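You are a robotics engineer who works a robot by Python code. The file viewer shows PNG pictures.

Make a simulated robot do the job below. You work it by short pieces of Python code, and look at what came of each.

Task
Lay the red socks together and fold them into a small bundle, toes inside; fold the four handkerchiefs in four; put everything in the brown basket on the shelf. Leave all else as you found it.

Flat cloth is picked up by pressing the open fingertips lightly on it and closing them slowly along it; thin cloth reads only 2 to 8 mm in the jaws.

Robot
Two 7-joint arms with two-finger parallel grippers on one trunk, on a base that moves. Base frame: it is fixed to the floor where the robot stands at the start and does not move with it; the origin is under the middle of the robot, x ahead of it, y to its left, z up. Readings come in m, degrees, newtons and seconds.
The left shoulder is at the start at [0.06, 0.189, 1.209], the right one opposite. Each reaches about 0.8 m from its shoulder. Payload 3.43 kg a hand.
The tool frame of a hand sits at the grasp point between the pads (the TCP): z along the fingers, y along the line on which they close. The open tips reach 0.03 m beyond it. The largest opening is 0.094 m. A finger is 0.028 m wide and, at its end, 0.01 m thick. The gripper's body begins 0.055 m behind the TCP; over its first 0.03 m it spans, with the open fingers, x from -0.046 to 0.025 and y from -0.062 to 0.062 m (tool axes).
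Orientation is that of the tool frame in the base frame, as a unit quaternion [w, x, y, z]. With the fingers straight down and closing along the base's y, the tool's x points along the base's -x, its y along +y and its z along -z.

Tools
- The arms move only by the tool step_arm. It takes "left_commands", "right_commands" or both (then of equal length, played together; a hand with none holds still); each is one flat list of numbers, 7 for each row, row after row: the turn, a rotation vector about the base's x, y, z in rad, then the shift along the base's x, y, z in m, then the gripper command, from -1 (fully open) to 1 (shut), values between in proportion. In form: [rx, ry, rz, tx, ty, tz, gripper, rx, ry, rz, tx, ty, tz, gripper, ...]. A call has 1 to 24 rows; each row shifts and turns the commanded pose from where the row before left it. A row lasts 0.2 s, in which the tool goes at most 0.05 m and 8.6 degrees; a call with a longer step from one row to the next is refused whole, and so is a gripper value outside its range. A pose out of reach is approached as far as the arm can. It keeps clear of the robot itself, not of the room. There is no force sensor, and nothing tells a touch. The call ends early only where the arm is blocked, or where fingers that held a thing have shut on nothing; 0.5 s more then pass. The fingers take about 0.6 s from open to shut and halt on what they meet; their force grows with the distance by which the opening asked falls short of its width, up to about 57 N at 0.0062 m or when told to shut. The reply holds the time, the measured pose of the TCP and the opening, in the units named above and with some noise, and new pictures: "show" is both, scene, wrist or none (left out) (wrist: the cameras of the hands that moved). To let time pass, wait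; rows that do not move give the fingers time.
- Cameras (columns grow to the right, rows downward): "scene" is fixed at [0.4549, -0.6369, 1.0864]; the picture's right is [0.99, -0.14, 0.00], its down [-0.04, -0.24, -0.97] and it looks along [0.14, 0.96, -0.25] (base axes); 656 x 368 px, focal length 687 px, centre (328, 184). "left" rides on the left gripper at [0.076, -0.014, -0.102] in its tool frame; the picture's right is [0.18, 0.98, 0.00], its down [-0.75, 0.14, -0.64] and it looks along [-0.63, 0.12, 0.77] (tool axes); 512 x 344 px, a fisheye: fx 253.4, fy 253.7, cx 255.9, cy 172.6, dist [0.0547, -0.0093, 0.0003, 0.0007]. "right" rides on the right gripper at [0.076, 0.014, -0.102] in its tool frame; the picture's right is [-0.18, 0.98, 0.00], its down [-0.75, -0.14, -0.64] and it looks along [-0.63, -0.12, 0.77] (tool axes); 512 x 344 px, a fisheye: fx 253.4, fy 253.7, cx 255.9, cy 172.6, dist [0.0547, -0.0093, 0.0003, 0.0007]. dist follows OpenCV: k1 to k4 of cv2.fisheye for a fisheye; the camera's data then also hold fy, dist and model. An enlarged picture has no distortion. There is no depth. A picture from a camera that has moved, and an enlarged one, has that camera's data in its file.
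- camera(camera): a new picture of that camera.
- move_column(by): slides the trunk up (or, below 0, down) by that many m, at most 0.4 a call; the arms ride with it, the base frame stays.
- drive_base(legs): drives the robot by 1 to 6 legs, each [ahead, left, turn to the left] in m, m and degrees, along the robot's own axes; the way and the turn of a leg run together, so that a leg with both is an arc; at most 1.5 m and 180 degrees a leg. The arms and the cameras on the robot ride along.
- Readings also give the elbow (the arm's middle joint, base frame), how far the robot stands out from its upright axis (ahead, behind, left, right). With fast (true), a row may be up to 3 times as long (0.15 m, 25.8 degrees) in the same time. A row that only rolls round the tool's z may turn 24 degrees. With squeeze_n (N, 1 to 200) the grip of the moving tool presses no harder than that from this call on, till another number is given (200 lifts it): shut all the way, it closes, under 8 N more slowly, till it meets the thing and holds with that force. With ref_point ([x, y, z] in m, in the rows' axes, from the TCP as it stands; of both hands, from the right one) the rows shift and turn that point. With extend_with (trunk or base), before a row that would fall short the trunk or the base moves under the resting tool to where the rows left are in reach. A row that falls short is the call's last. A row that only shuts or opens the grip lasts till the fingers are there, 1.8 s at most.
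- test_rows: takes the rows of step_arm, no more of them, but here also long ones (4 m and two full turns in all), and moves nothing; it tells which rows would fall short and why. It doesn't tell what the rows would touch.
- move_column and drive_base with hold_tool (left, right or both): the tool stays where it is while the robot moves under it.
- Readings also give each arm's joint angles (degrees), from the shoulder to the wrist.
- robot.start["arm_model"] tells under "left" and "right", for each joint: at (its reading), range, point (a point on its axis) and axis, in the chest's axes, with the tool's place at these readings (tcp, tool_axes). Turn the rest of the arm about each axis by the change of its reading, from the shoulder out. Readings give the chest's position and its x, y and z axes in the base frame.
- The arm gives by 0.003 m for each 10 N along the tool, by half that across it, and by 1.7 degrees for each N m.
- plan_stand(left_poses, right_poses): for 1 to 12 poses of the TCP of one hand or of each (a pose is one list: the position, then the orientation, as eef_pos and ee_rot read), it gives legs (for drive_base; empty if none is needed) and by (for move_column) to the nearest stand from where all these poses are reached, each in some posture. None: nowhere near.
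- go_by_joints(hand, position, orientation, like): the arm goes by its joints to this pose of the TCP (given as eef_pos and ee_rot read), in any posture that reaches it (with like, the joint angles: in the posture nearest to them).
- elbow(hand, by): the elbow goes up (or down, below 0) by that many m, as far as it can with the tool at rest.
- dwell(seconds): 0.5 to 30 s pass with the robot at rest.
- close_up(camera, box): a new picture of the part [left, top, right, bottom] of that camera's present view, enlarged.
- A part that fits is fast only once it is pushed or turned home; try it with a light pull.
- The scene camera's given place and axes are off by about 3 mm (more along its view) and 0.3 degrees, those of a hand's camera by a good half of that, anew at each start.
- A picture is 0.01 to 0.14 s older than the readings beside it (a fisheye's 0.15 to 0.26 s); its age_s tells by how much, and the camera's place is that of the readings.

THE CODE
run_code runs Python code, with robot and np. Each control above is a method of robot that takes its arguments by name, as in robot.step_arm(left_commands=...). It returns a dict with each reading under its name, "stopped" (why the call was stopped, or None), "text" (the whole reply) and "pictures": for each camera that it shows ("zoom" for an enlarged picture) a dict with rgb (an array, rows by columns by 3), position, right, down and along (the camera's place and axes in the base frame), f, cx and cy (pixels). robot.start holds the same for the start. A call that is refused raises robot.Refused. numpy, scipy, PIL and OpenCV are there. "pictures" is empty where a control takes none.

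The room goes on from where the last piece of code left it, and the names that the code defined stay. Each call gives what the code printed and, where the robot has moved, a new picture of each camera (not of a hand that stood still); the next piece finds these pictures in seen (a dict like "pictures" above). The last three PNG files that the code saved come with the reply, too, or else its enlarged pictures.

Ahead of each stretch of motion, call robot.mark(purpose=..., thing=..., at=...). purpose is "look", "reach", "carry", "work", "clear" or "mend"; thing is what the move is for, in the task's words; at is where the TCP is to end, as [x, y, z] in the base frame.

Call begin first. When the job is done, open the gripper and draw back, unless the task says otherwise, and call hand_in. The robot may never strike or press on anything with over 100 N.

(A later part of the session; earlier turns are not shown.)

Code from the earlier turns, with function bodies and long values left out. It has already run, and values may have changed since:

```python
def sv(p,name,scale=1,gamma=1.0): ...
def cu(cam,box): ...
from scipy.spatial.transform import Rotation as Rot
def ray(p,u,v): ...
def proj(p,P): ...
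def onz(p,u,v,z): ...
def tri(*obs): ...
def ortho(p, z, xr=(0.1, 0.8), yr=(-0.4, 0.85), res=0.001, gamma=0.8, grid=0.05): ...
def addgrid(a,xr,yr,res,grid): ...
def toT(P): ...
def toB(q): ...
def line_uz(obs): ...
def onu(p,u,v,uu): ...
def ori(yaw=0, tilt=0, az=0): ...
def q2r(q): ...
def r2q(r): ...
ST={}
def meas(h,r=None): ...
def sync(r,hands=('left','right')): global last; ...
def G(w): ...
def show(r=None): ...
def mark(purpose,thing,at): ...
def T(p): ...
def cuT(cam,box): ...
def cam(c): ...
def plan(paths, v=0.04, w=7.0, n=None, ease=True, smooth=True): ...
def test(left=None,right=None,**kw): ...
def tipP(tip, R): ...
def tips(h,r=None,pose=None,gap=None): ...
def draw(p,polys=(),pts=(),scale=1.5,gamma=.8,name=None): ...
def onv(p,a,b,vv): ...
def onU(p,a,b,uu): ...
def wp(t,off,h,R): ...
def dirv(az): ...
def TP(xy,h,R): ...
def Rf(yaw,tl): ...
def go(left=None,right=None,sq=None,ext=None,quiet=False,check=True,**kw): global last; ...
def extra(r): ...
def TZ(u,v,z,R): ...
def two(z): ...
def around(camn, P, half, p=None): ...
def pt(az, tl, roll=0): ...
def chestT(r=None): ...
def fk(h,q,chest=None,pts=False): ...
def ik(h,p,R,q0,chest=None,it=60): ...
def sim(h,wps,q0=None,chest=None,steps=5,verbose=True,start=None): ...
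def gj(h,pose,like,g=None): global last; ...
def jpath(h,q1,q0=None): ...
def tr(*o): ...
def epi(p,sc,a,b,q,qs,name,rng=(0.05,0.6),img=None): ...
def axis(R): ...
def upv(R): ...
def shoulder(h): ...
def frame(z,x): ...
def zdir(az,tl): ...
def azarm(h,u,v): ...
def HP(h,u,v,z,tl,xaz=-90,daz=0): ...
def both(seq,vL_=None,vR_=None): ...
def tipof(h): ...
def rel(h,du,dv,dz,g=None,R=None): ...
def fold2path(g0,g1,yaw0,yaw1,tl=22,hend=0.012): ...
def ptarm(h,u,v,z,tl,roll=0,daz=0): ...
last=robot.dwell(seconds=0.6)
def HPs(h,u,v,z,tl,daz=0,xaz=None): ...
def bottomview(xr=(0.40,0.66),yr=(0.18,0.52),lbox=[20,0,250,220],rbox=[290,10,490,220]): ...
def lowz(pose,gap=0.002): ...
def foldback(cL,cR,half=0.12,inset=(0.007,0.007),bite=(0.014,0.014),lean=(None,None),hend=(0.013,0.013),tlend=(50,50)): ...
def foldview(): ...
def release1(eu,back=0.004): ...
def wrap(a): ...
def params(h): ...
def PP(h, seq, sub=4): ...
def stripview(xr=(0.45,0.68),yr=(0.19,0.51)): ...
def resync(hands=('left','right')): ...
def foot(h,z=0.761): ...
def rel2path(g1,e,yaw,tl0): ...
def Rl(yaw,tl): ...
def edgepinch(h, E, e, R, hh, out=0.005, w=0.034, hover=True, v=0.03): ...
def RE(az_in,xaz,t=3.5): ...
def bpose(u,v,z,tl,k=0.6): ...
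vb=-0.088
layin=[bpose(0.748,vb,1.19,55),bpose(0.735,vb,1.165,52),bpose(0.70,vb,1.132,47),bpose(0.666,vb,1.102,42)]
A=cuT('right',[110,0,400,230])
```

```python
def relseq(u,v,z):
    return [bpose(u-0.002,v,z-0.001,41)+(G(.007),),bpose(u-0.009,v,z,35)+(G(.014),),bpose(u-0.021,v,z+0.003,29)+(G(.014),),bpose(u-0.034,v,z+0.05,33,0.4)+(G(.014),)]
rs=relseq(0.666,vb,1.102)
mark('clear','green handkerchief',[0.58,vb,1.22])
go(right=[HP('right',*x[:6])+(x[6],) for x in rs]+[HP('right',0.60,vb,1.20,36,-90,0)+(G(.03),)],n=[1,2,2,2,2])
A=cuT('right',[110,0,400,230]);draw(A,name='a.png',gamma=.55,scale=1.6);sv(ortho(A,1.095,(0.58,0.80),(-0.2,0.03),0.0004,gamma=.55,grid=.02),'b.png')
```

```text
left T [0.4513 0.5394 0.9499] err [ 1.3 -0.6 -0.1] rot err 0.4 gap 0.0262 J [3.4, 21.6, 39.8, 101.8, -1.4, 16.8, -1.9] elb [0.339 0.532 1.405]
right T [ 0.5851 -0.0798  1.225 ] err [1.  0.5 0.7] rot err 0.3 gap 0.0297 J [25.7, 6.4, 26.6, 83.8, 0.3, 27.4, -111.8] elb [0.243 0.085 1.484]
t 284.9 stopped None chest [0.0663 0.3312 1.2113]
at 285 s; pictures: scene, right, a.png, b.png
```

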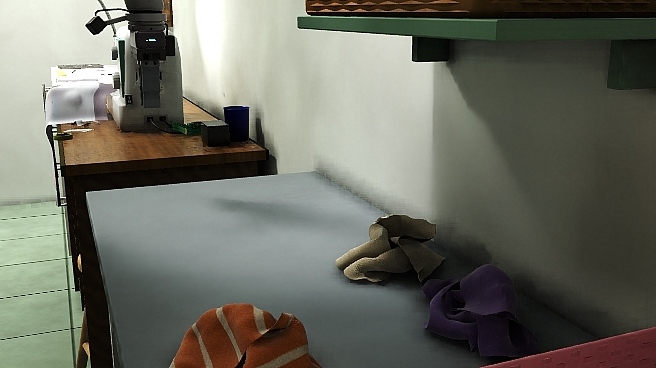

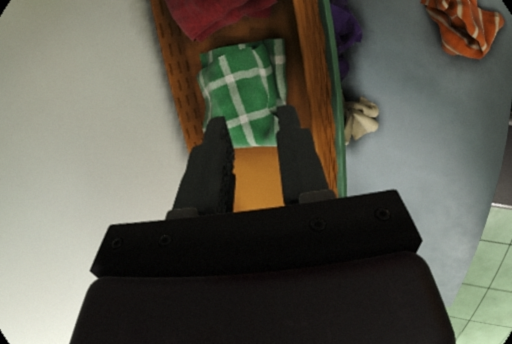

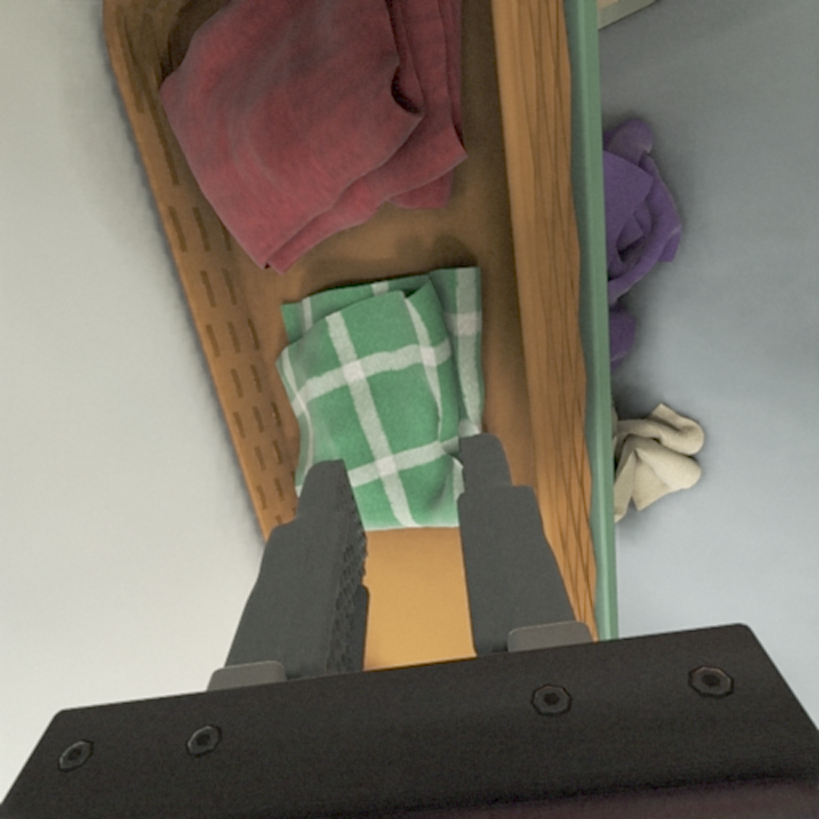

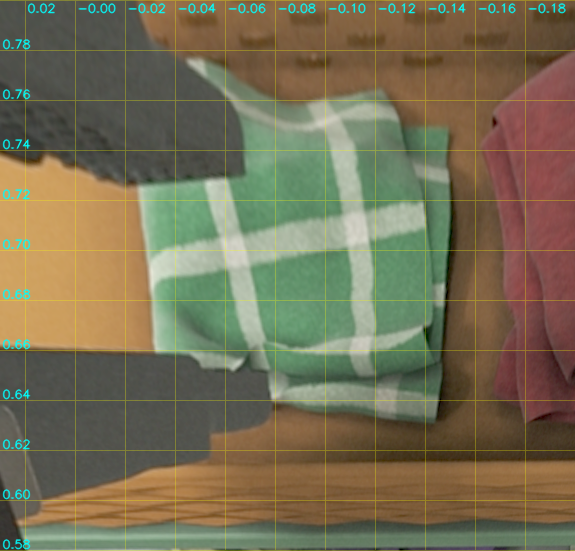

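```python
A=cuT('right',[190,25,310,155]);draw(A,name='a.png',gamma=.55,scale=1.6);GB1=A
O=cuT('right',[405,0,512,80]);draw(O,name='b.png',gamma=.55,scale=1.4);OR1=O
OS=cuT('scene',[150,285,340,368]);draw(OS,name='c.png',gamma=.6,scale=1.5)
```

```text
at 285 s; pictures: a.png, b.png, c.png
```

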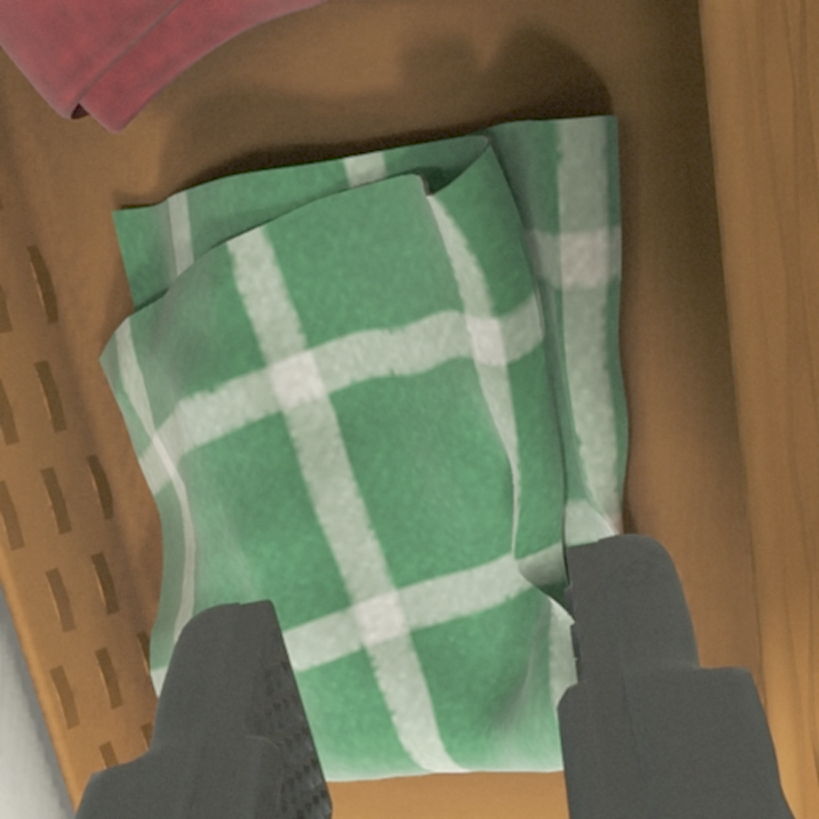

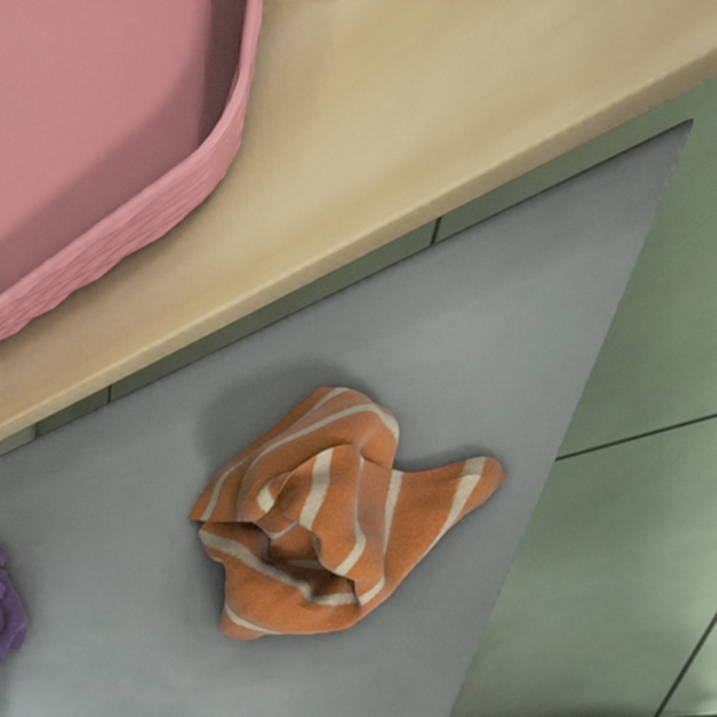

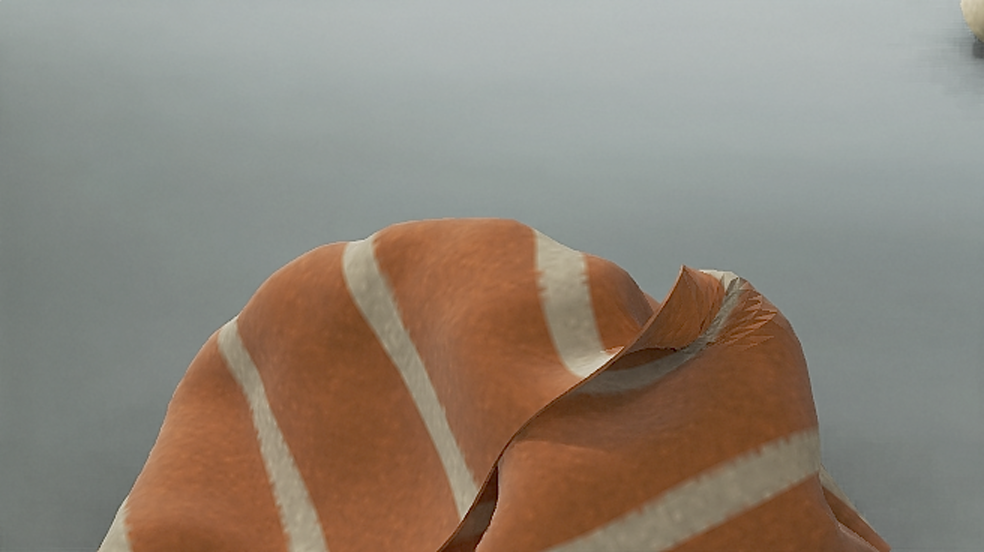

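```python
for q in((190,517),(348,575),(500,470),(225,635)):
    print(q,tr((OS,1.5,683,266),(OR1,1.4,*q)), onz(OR1,q[0]/1.4,q[1]/1.4,0.77).round(3))
mark('reach','orange handkerchief',[0.44,-0.15,0.93])
go(right=PP('right',[(0.48,-0.11,1.16,30,-90,0,G(.03)),(0.44,-0.13,1.02,14,-90,0,G(.03)),(0.44,-0.14,0.90,0,-90,0,G(.03))],sub=3),v=0.04)
OR2=cuT('right',[150,0,400,190]);draw(OR2,name='a.png',gamma=.55,scale=1.8)
OS=cuT('scene',[150,285,340,368]);draw(OS,name='c.png',gamma=.6,scale=1.5)
```

```text
(190, 517) (array([ 0.4854, -0.1922,  0.8275]), [0.0212, 0.0212]) [ 0.505 -0.207  0.77 ]
(348, 575) (array([ 0.4445, -0.1499,  0.8198]), [0.0309, 0.0309]) [ 0.406 -0.14   0.77 ]
(500, 470) (array([ 0.418 , -0.1894,  0.8467]), [0.0454, 0.0454]) [ 0.352 -0.18   0.77 ]
(225, 635) (array([ 0.4782, -0.1175,  0.7954]), [0.0078, 0.0078]) [ 0.469 -0.114  0.77 ]
left T [0.4511 0.539  0.9501] err [ 1.1 -1.   0.1] rot err 0.5 gap 0.0262 J [3.4, 21.6, 39.9, 101.9, -1.4, 16.7, -1.9] elb [0.339 0.532 1.405]
right T [ 0.4412 -0.1395  0.9314] err [1.2 0.5 1.4] rot err 0.3 gap 0.0297 J [41.5, 37.8, 33.6, 78.9, -0.3, 29.7, -131.5] elb [ 0.317 -0.03   1.356]
t 288.1 stopped None chest [0.0664 0.3308 1.2121]
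at 288 s; pictures: scene, right, a.png, c.png
```

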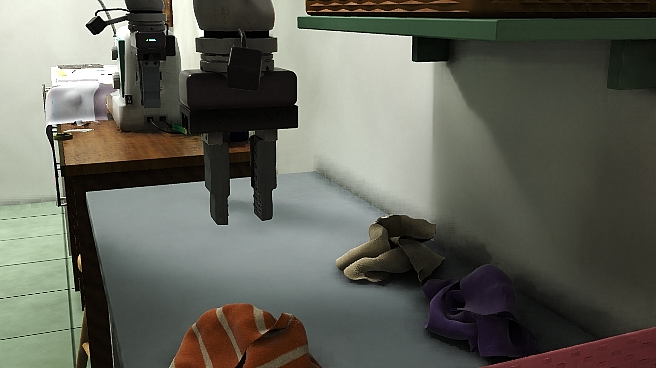

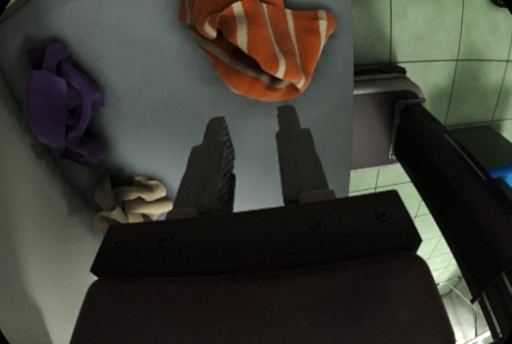

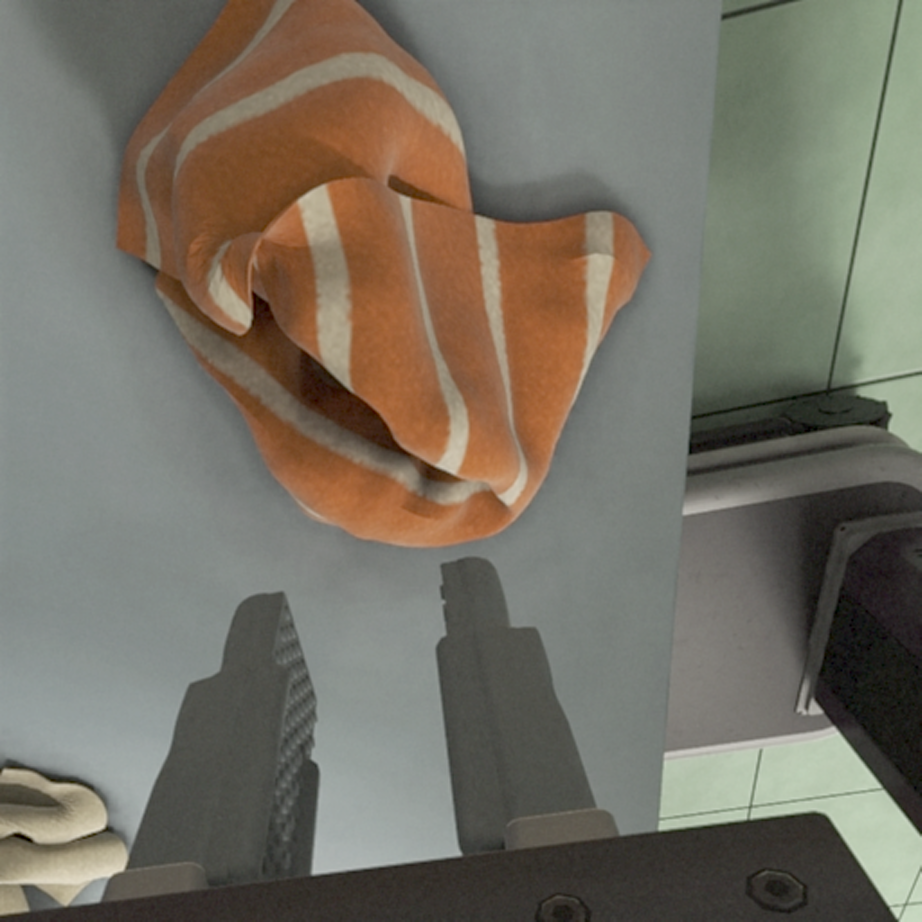

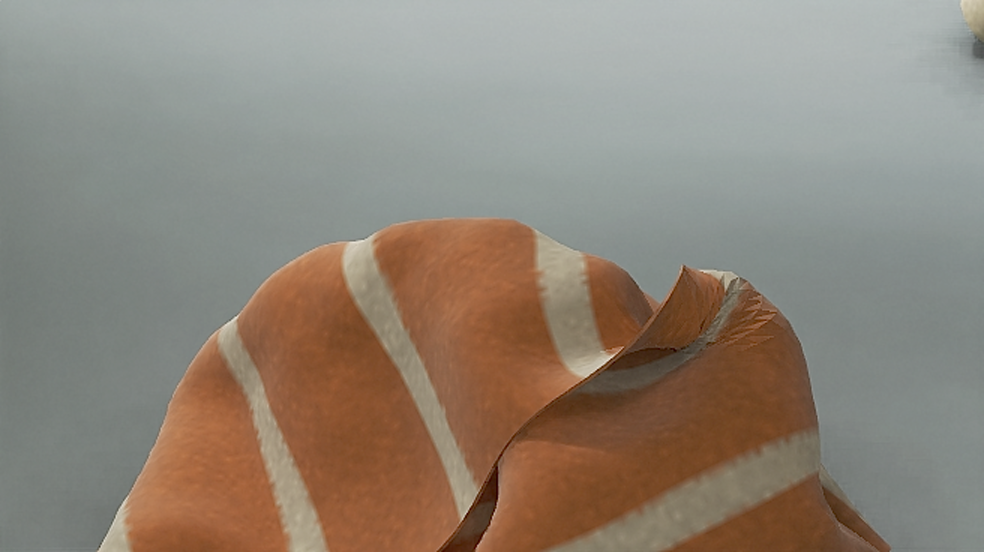

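```python
Z1=cuT('right',[280,0,360,80]);Z2=cuT('right',[160,0,240,80])
sv(np.hstack([draw(Z1,gamma=.55,scale=1.3),draw(Z2,gamma=.55,scale=1.3)]),'a.png')
print(tr((OR2,1.8,651,255),(OR1,1.4,506,472)),tr((OR2,1.8,118,247),(OR1,1.4,190,517)))
sv(ortho(OR2,.764,(0.32,0.54),(-0.27,-0.05),0.0003,gamma=.6,grid=.02),'b.png')
```

```text
(array([ 0.354 , -0.1772,  0.7824]), [0.0006, 0.0006]) (array([ 0.5054, -0.2062,  0.7725]), [0.0001, 0.0001])
at 288 s; pictures: a.png, b.png
```

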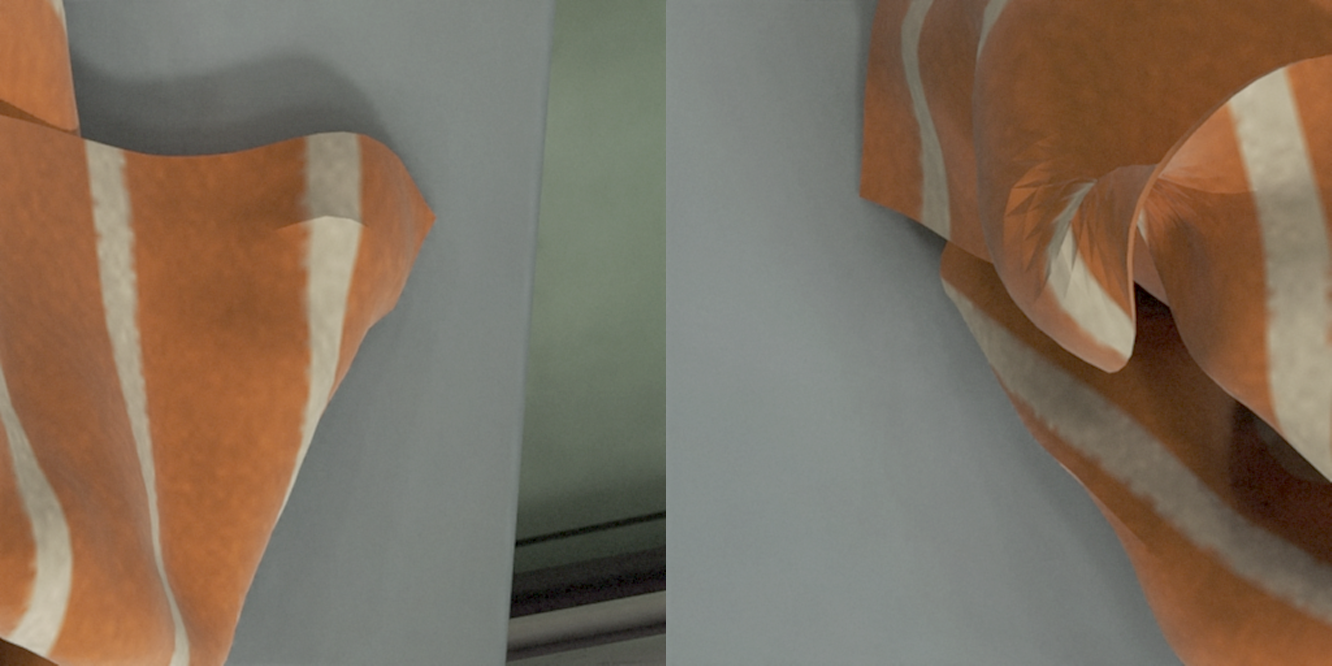

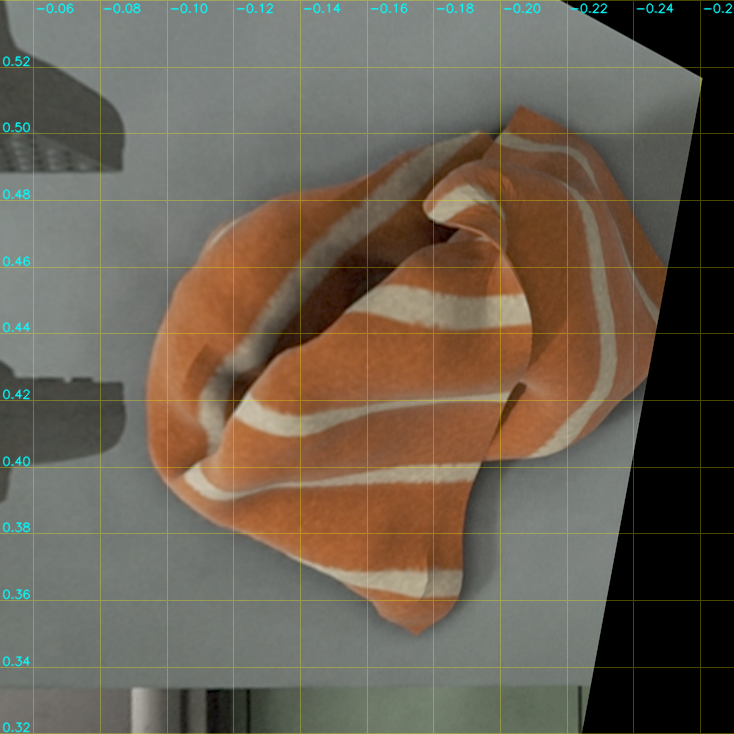

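```python
R0r=RE(0,-90,0)
mark('reach','orange handkerchief',[0.357,-0.18,0.80])
go(right=[TZ(0.385,-0.168,0.865,R0r)+(G(.034),),TZ(0.357,-0.179,0.822,R0r)+(G(.034),)],v=0.03)
OR3=cuT('right',[170,10,350,190]);draw(OR3,foot('right',0.762),name='a.png',gamma=.55,scale=1.8)
```

```text
left T [0.4512 0.539  0.95  ] err [ 1.2 -1.  -0. ] rot err 0.4 gap 0.0262 J [3.4, 21.7, 39.9, 101.8, -1.4, 16.7, -2.0] elb [0.339 0.532 1.405]
right T [ 0.3581 -0.1785  0.8533] err [1.1 0.5 1.3] rot err 0.4 gap 0.0328 J [53.7, 46.0, 38.3, 76.7, -0.5, 19.1, -143.5] elb [ 0.286 -0.08   1.304]
t 289.8 stopped None chest [0.0663 0.3306 1.2121]
at 290 s; pictures: scene, right, a.png
```

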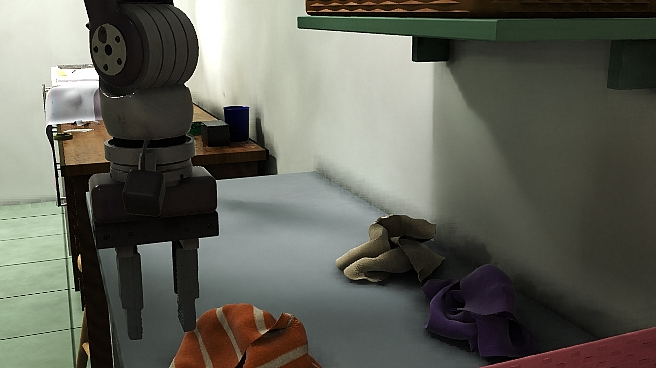

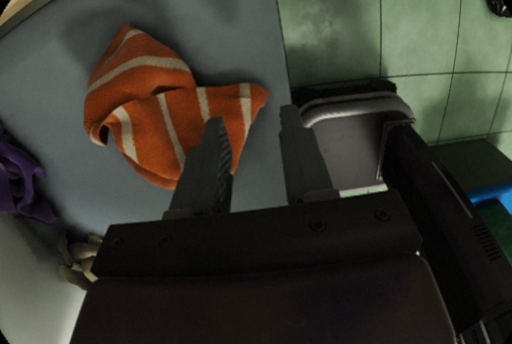

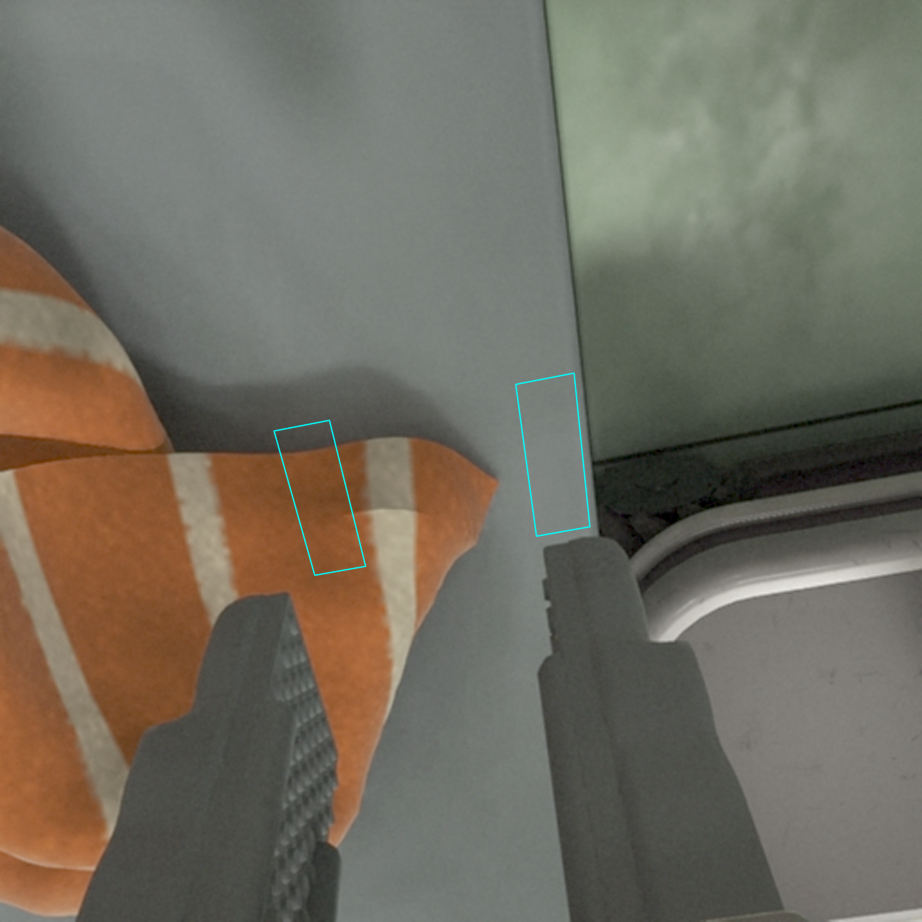

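```python
for nm,a,b in(('corner',(498,484),(436,216)),('stripe1 edge out',(410,438),(358,135)),('stripe1 edge in',(366,440),(305,137)),('stripe2 edge',(208,454),(122,149)),('ridge',(412,512),(362,224)),('side edge',(474,543),(385,318))):
    print(nm,tr((OR3,1.8,*a),(Z1,1.3,*b)))
```

```text
corner (array([ 0.3472, -0.1736,  0.7565]), [0.0002, 0.0002])
stripe1 edge out (array([ 0.361 , -0.187 ,  0.7625]), [0.0, 0.0])
stripe1 edge in (array([ 0.3687, -0.1881,  0.7626]), [0.0001, 0.0001])
stripe2 edge (array([ 0.396 , -0.1919,  0.7657]), [0.0001, 0.0001])
ridge (array([ 0.3624, -0.177 ,  0.771 ]), [0.0001, 0.0001])
side edge (array([ 0.3535, -0.1603,  0.7514]), [0.0001, 0.0001])
at 290 s; pictures: none, as the robot has not moved
```

```python
Rp=RE(0,-90,1.5);c=np.array([0.3585,-0.176]);e=np.array([1.,0])
go(right=[(TP(c,0.012,Rp),Rp),(TP(c,-0.002,Rp),Rp)],n=[2.5,2.5],quiet=True)
go(right=[(TP(c+0.015*e,-0.002,Rp),Rp,1),(TP(c+0.016*e,0.004,Rp),Rp,1)],n=[7,1],ease=False,smooth=False)
mark('work','orange handkerchief',[0.48,0.2,1.12])
go(right=[TZ(0.385,-0.17,0.83,R0r)],v=0.03)
A=cuT('right',[170,30,350,210]);draw(A,name='a.png',gamma=.55,scale=1.6);B=cuT('scene',[110,260,330,368]);draw(B,name='b.png',gamma=.6,scale=1.5)
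```

```text
left T [0.4512 0.5388 0.9503] err [ 1.2 -1.2  0.3] rot err 0.5 gap 0.0262 J [3.4, 21.6, 39.9, 101.9, -1.4, 16.7, -1.9] elb [0.339 0.532 1.405]
right T [ 0.3752 -0.176   0.7939] err [ 1.5 -0.   0.9] rot err 0.3 gap 0.0022 J [52.1, 57.6, 37.4, 68.0, 3.3, 16.1, -145.6] elb [ 0.301 -0.087  1.249]
t 293.0 stopped None chest [0.0662 0.3303 1.2118]
left T [0.4514 0.5388 0.9502] err [ 1.4 -1.2  0.2] rot err 0.5 gap 0.0262 J [3.4, 21.6, 39.9, 101.8, -1.4, 16.7, -1.9] elb [0.339 0.532 1.405]
right T [ 0.3858 -0.1699  0.8612] err [0.8 0.1 1.2] rot err 0.2 gap 0.0022 J [50.0, 46.1, 36.9, 75.7, 0.3, 21.3, -140.4] elb [ 0.301 -0.069  1.307]
t 294.2 stopped None chest [0.0663 0.3303 1.2118]
at 295 s; pictures: scene, right, a.png, b.png
```

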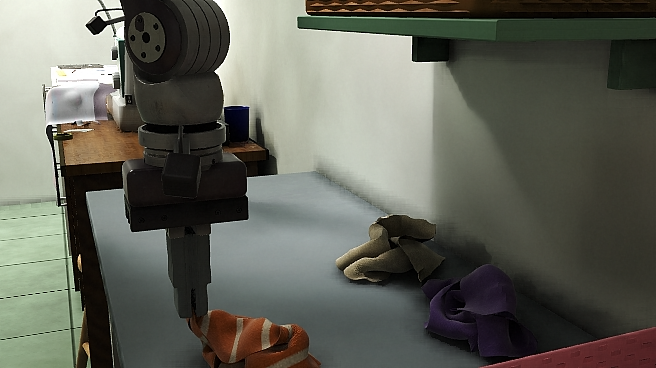

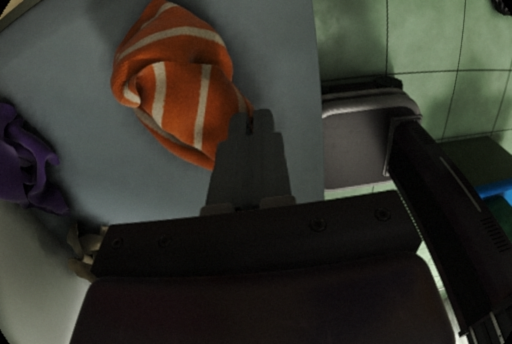

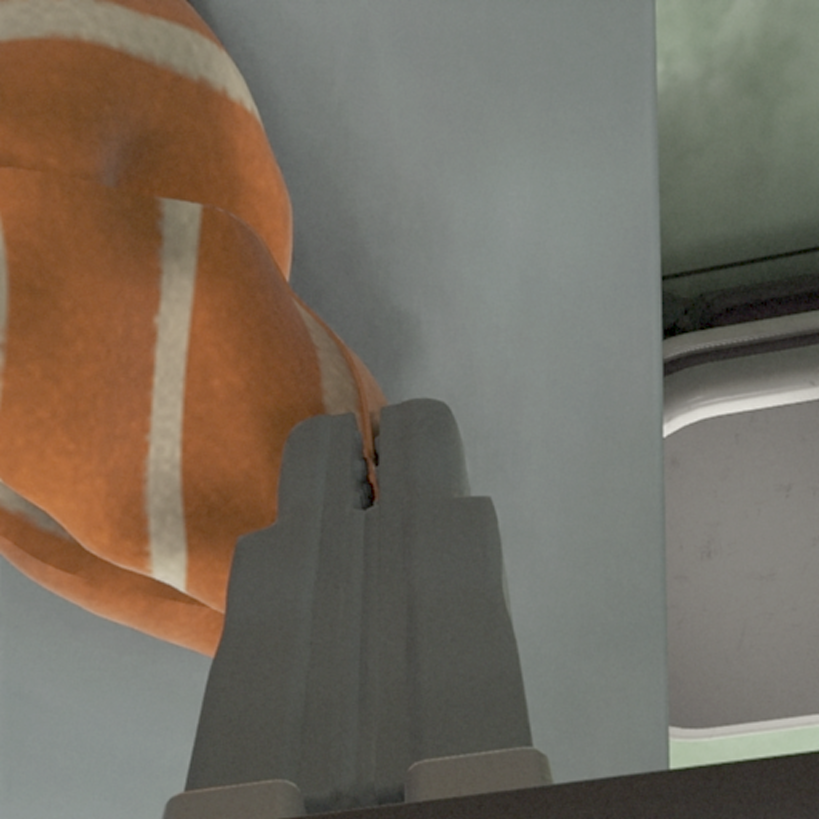

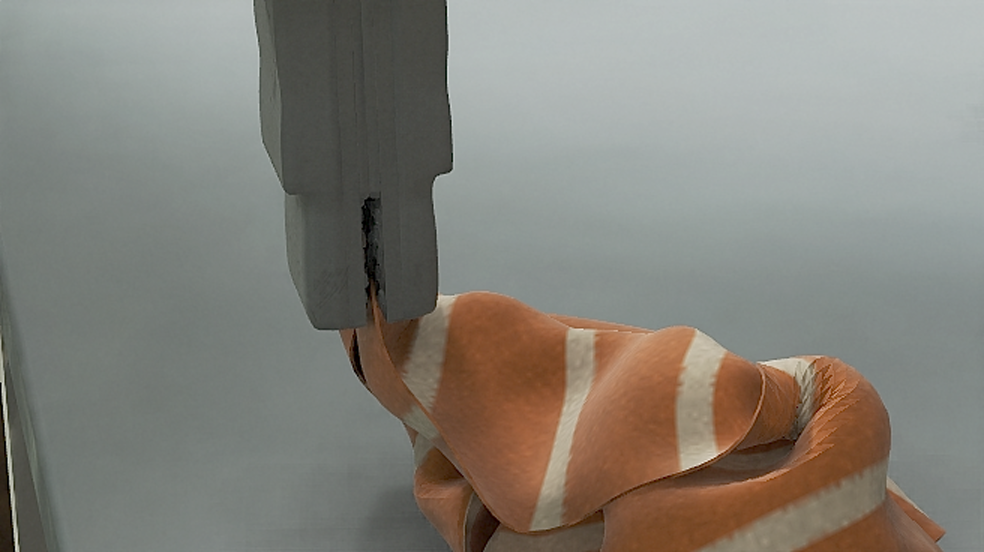

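```python
Lv=[(0.45,0.53,0.925,34,180,0,G(.05)),(0.45,0.48,0.905,50,155,-18,G(.06)),(0.45,0.435,0.895,62,125,-40,G(.06))]
Rh=[(0.42,-0.12,1.03,10,-90,0),(0.47,0.07,1.10,22,-90,0),(0.53,0.265,1.10,22,-90,0)]
mark('work','orange handkerchief',[0.52,0.26,1.128])
go(left=PP('left',Lv),right=PP('right',Rh),v=0.04)
def hangview(h='left',hb=[40,0,470,300]):
    C=cuT(h,hb);B=cuT('scene',[130,0,330,250]);o='right' if h=='left' else 'left';A=cuT(o,[130,0,400,230])
    draw(C,name='a.png',gamma=.5,scale=1.7);draw(B,name='b.png',gamma=.55,scale=1.7);draw(A,name='c.png',gamma=.5,scale=1.4);return C,B,A
import time;time.sleep(1.0)
HC,HB,HA=hangview()
```

```text
left T [0.4348 0.4569 0.9087] err [ 0.2  0.4 -0.4] rot err 0.4 gap 0.0602 J [22.4, 26.9, 76.9, 83.2, -72.8, -63.9, -9.1] elb [0.326 0.603 1.279]
right T [0.5204 0.2633 1.1294] err [1.2 1.6 1.6] rot err 0.2 gap 0.0022 J [-17.1, 0.3, 32.8, 100.4, -0.3, 24.7, -73.9] elb [0.235 0.176 1.482]
t 298.5 stopped None chest [0.066  0.3323 1.2082]
at 299 s; pictures: scene, right, left, a.png, b.png, c.png
```

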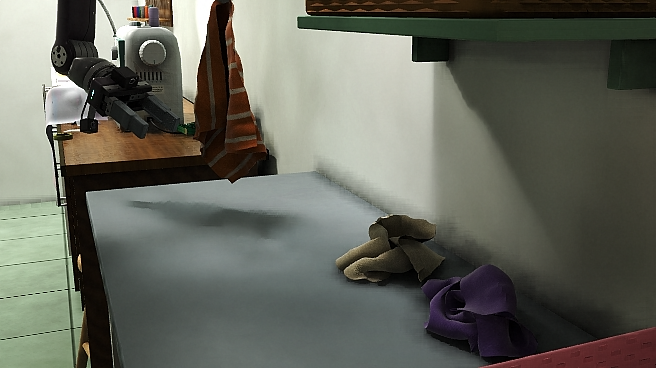

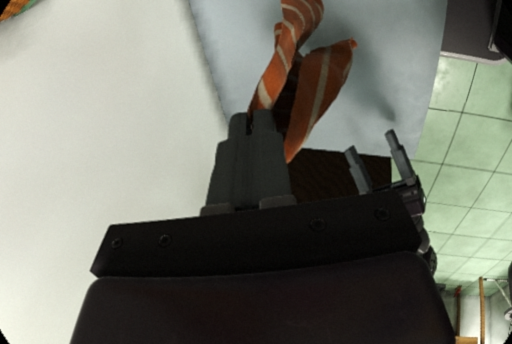

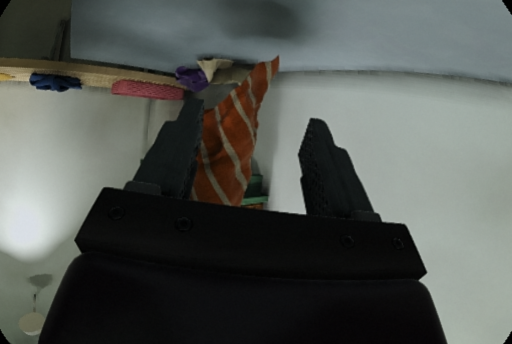

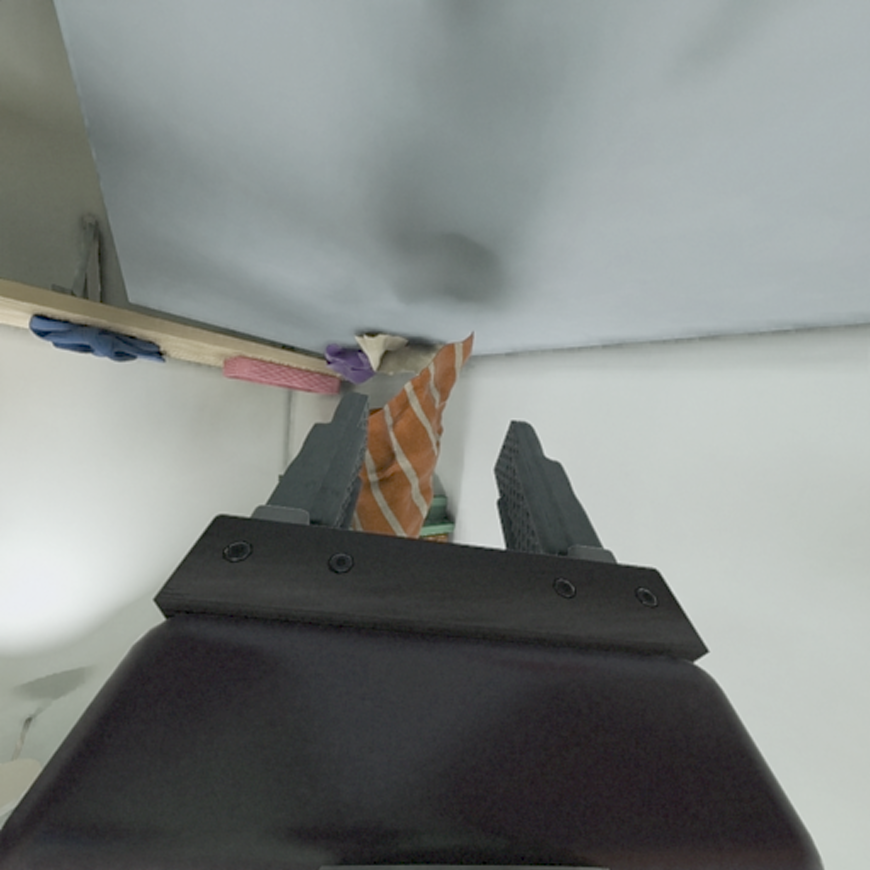

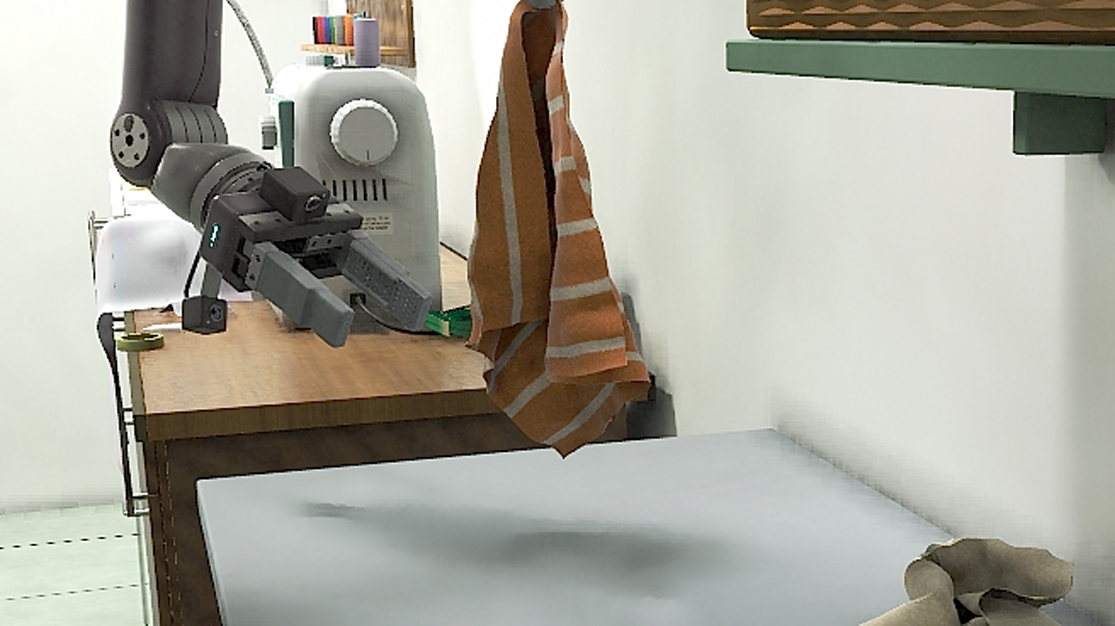

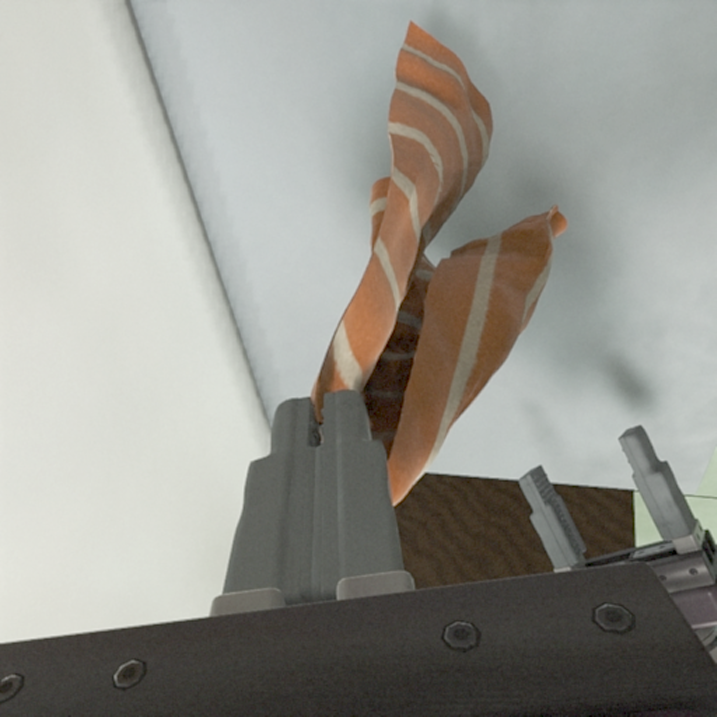

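```python
B=cuT('scene',[175,95,285,190]);A=cuT('right',[280,10,380,110]);C=cuT('left',[150,40,300,200])
draw(B,name='b.png',gamma=.5,scale=1.9);draw(A,name='a.png',gamma=.5,scale=1.6);draw(C,name='c.png',gamma=.45,scale=1.5)
```

```text
at 302 s; pictures: b.png, a.png, c.png
```

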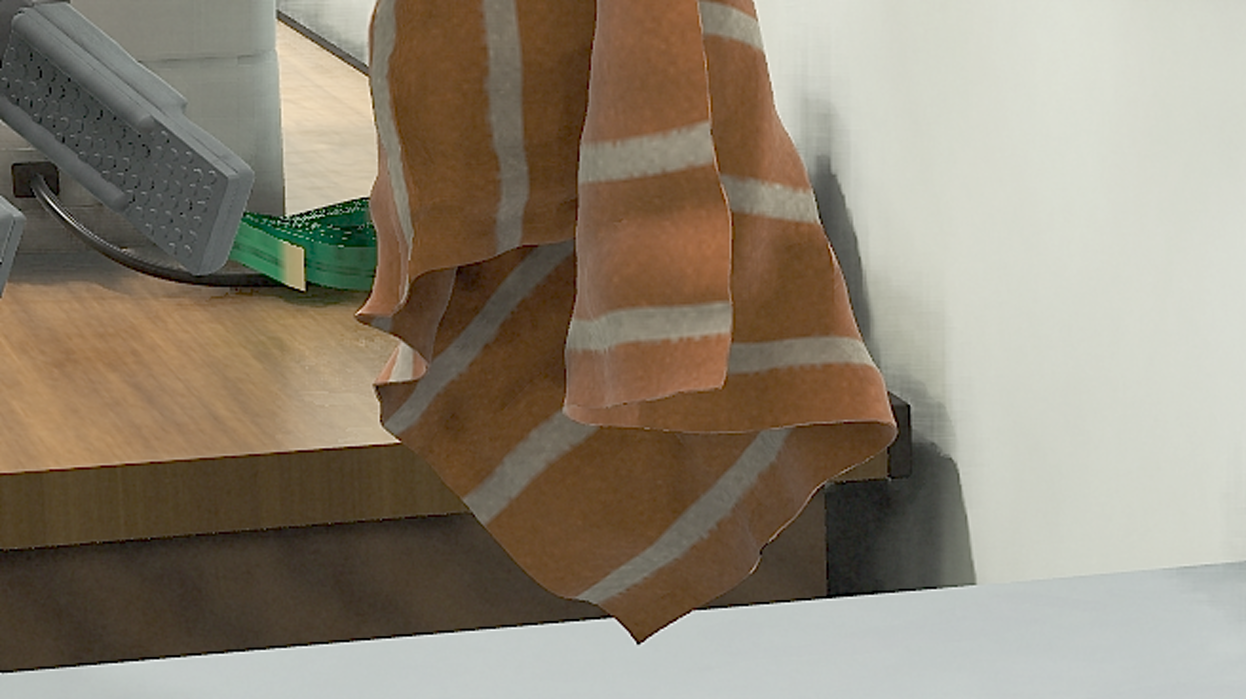

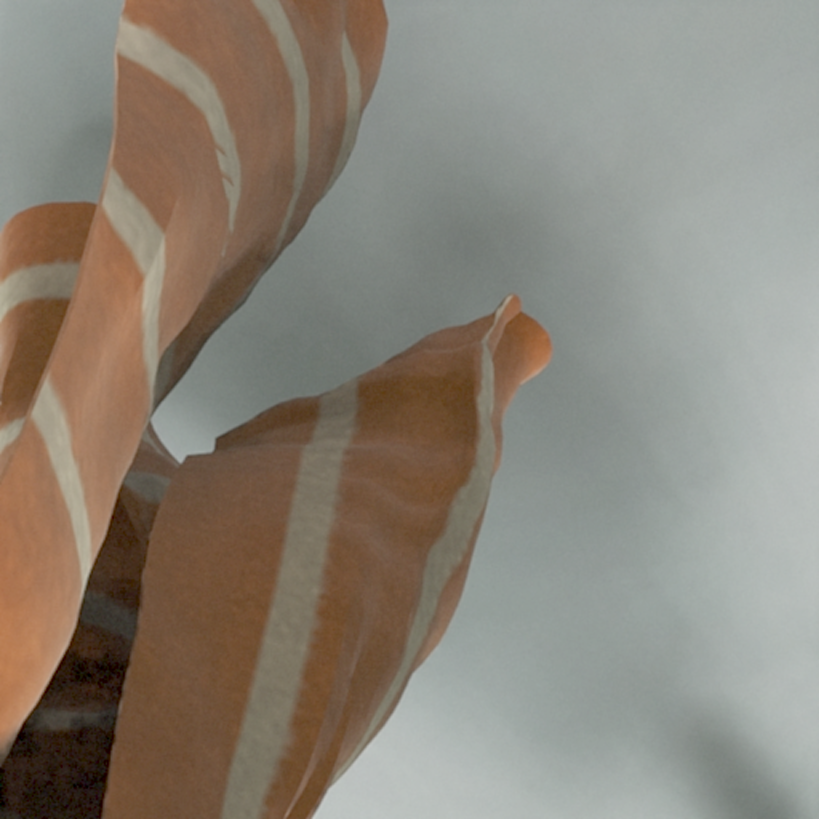

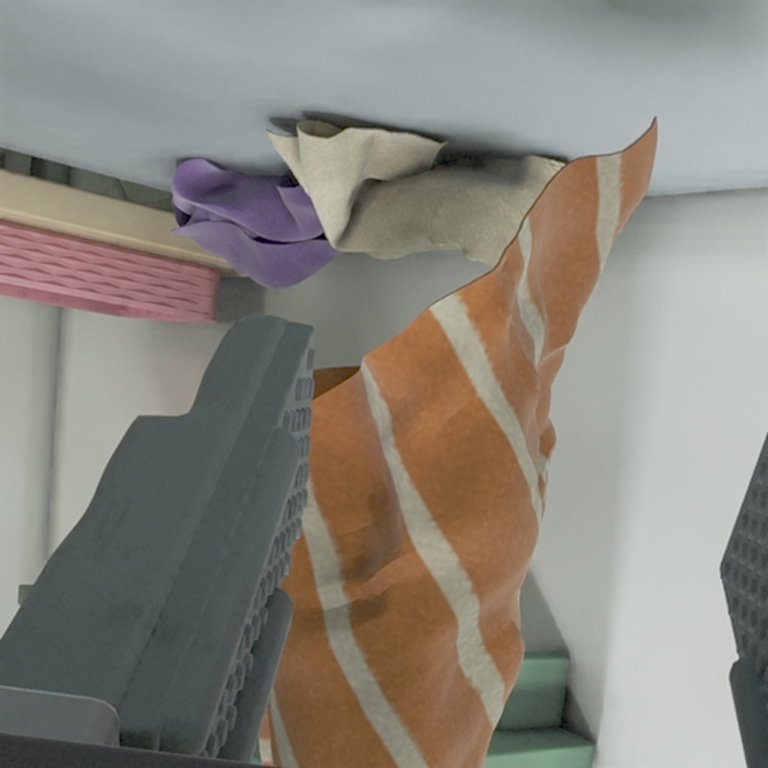

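```python
B2=cuT('scene',[185,0,265,60]);A2=cuT('right',[215,0,345,150]);draw(B2,name='b.png',gamma=.45,scale=1.5);draw(A2,name='a.png',gamma=.5,scale=1.7)
print('free corner',tr((B,1.9,723,385),(HA,1.4,411,22)))
print('free fold',tr((B,1.9,567,410),(HA,1.4,490,140)))
print('inner stripe',tr((B,1.9,510,250),(A,1.6,340,385)))
print('front',tr((B,1.9,357,316),(A,1.6,515,297)))
print('bottom',tr((B,1.9,639,644),(C,1.5,656,118)))
print('back',tr((B,1.9,895,430),(A,1.6,20,215)))
```

```text
free corner (array([0.5418, 0.1994, 0.9017]), [0.0089, 0.0089])
free fold (array([0.5156, 0.2483, 0.8875]), [0.0021, 0.0021])
inner stripe (array([0.5123, 0.2866, 0.9136]), [0.0009, 0.0009])
front (array([0.4821, 0.2784, 0.9033]), [0.0038, 0.0038])
bottom (array([0.5496, 0.3476, 0.8133]), [0.0002, 0.0002])
back (array([0.5836, 0.2644, 0.8745]), [0.0019, 0.0019])
at 303 s; pictures: b.png, a.png
```

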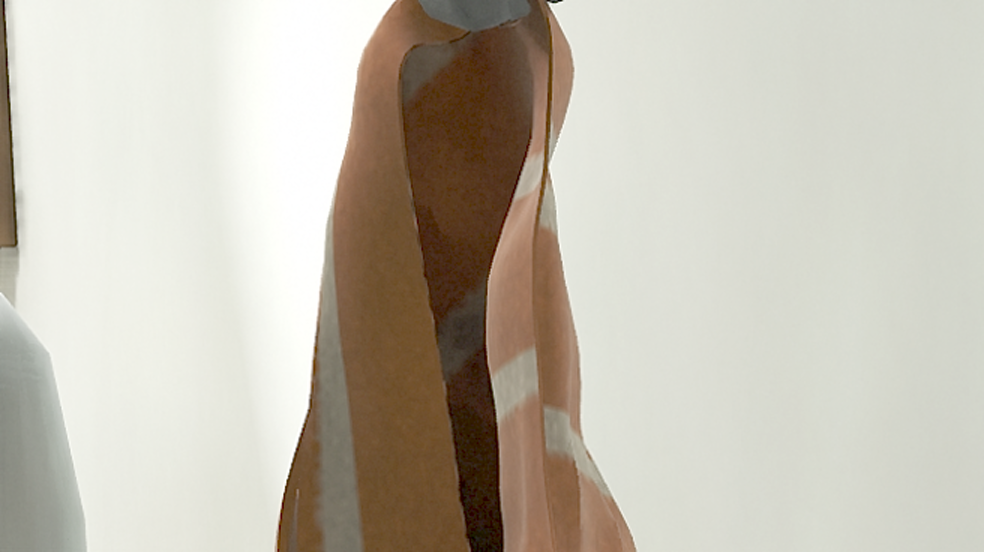

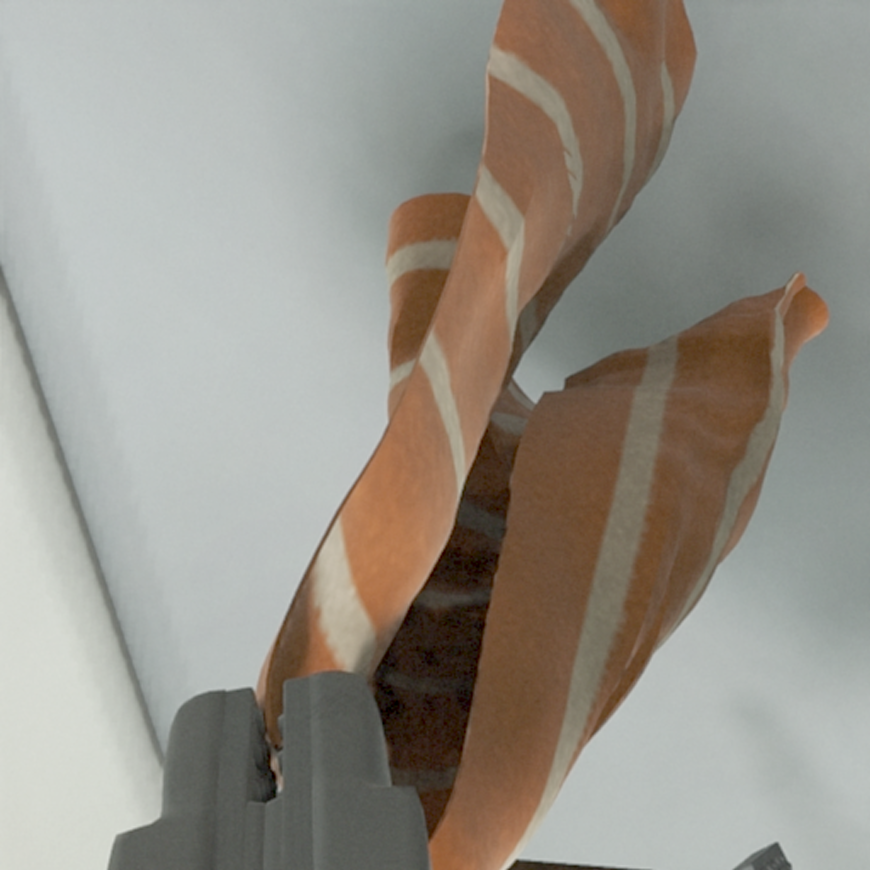

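```python
def roll(h,deg,step=13):
    # deg: yaw seen from above (ccw +); pure roll about the tool's z
    global last
    n=int(np.ceil(abs(deg)/step))+1;wts=np.ones(n);wts[0]=wts[-1]=.5;wts*=np.radians(deg)/wts.sum()
    ax=-axis(ST[h][1]);rows=[]
    for w_ in wts: rows+=[*toB(ax*w_),0,0,0,float(ST[h][2])]
    a={h+'_commands':[float(x) for x in rows]};t=robot.test_rows(**a)
    if 'every row is in reach' not in t['text']: raise RuntimeError(t['text'])
    last=robot.step_arm(**a);ST[h][1]=Rot.from_rotvec(ax*np.radians(deg))*ST[h][1];show()
mark('work','orange handkerchief',ST['right'][0])
roll('right',-170)
time.sleep(1.5)
def hangview(h='left',hb=[150,20,370,220],sb=[165,70,305,200],ob=[150,0,380,200]):
    C=cuT(h,hb);B=cuT('scene',sb);o='right' if h=='left' else 'left';A=cuT(o,ob)
    draw(C,name='a.png',gamma=.5,scale=1.6);draw(B,name='b.png',gamma=.55,scale=1.6);draw(A,name='c.png',gamma=.5,scale=1.6);return C,B,A
HC,HB,HA=hangview()
```

```text
left T [0.4355 0.4573 0.9089] err [ 0.9  0.8 -0.2] rot err 0.4 gap 0.0602 J [22.4, 26.9, 76.8, 83.2, -72.8, -63.8, -8.9] elb [0.327 0.603 1.279]
right T [0.5205 0.2622 1.1292] err [1.2 0.4 1.4] rot err 0.2 gap 0.0022 J [-16.8, 0.6, 32.2, 101.1, 0.7, 24.1, 94.7] elb [0.236 0.176 1.482]
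t 306.9 stopped None chest [0.066  0.3322 1.2082]
at 308 s; pictures: scene, right, a.png, b.png, c.png
```

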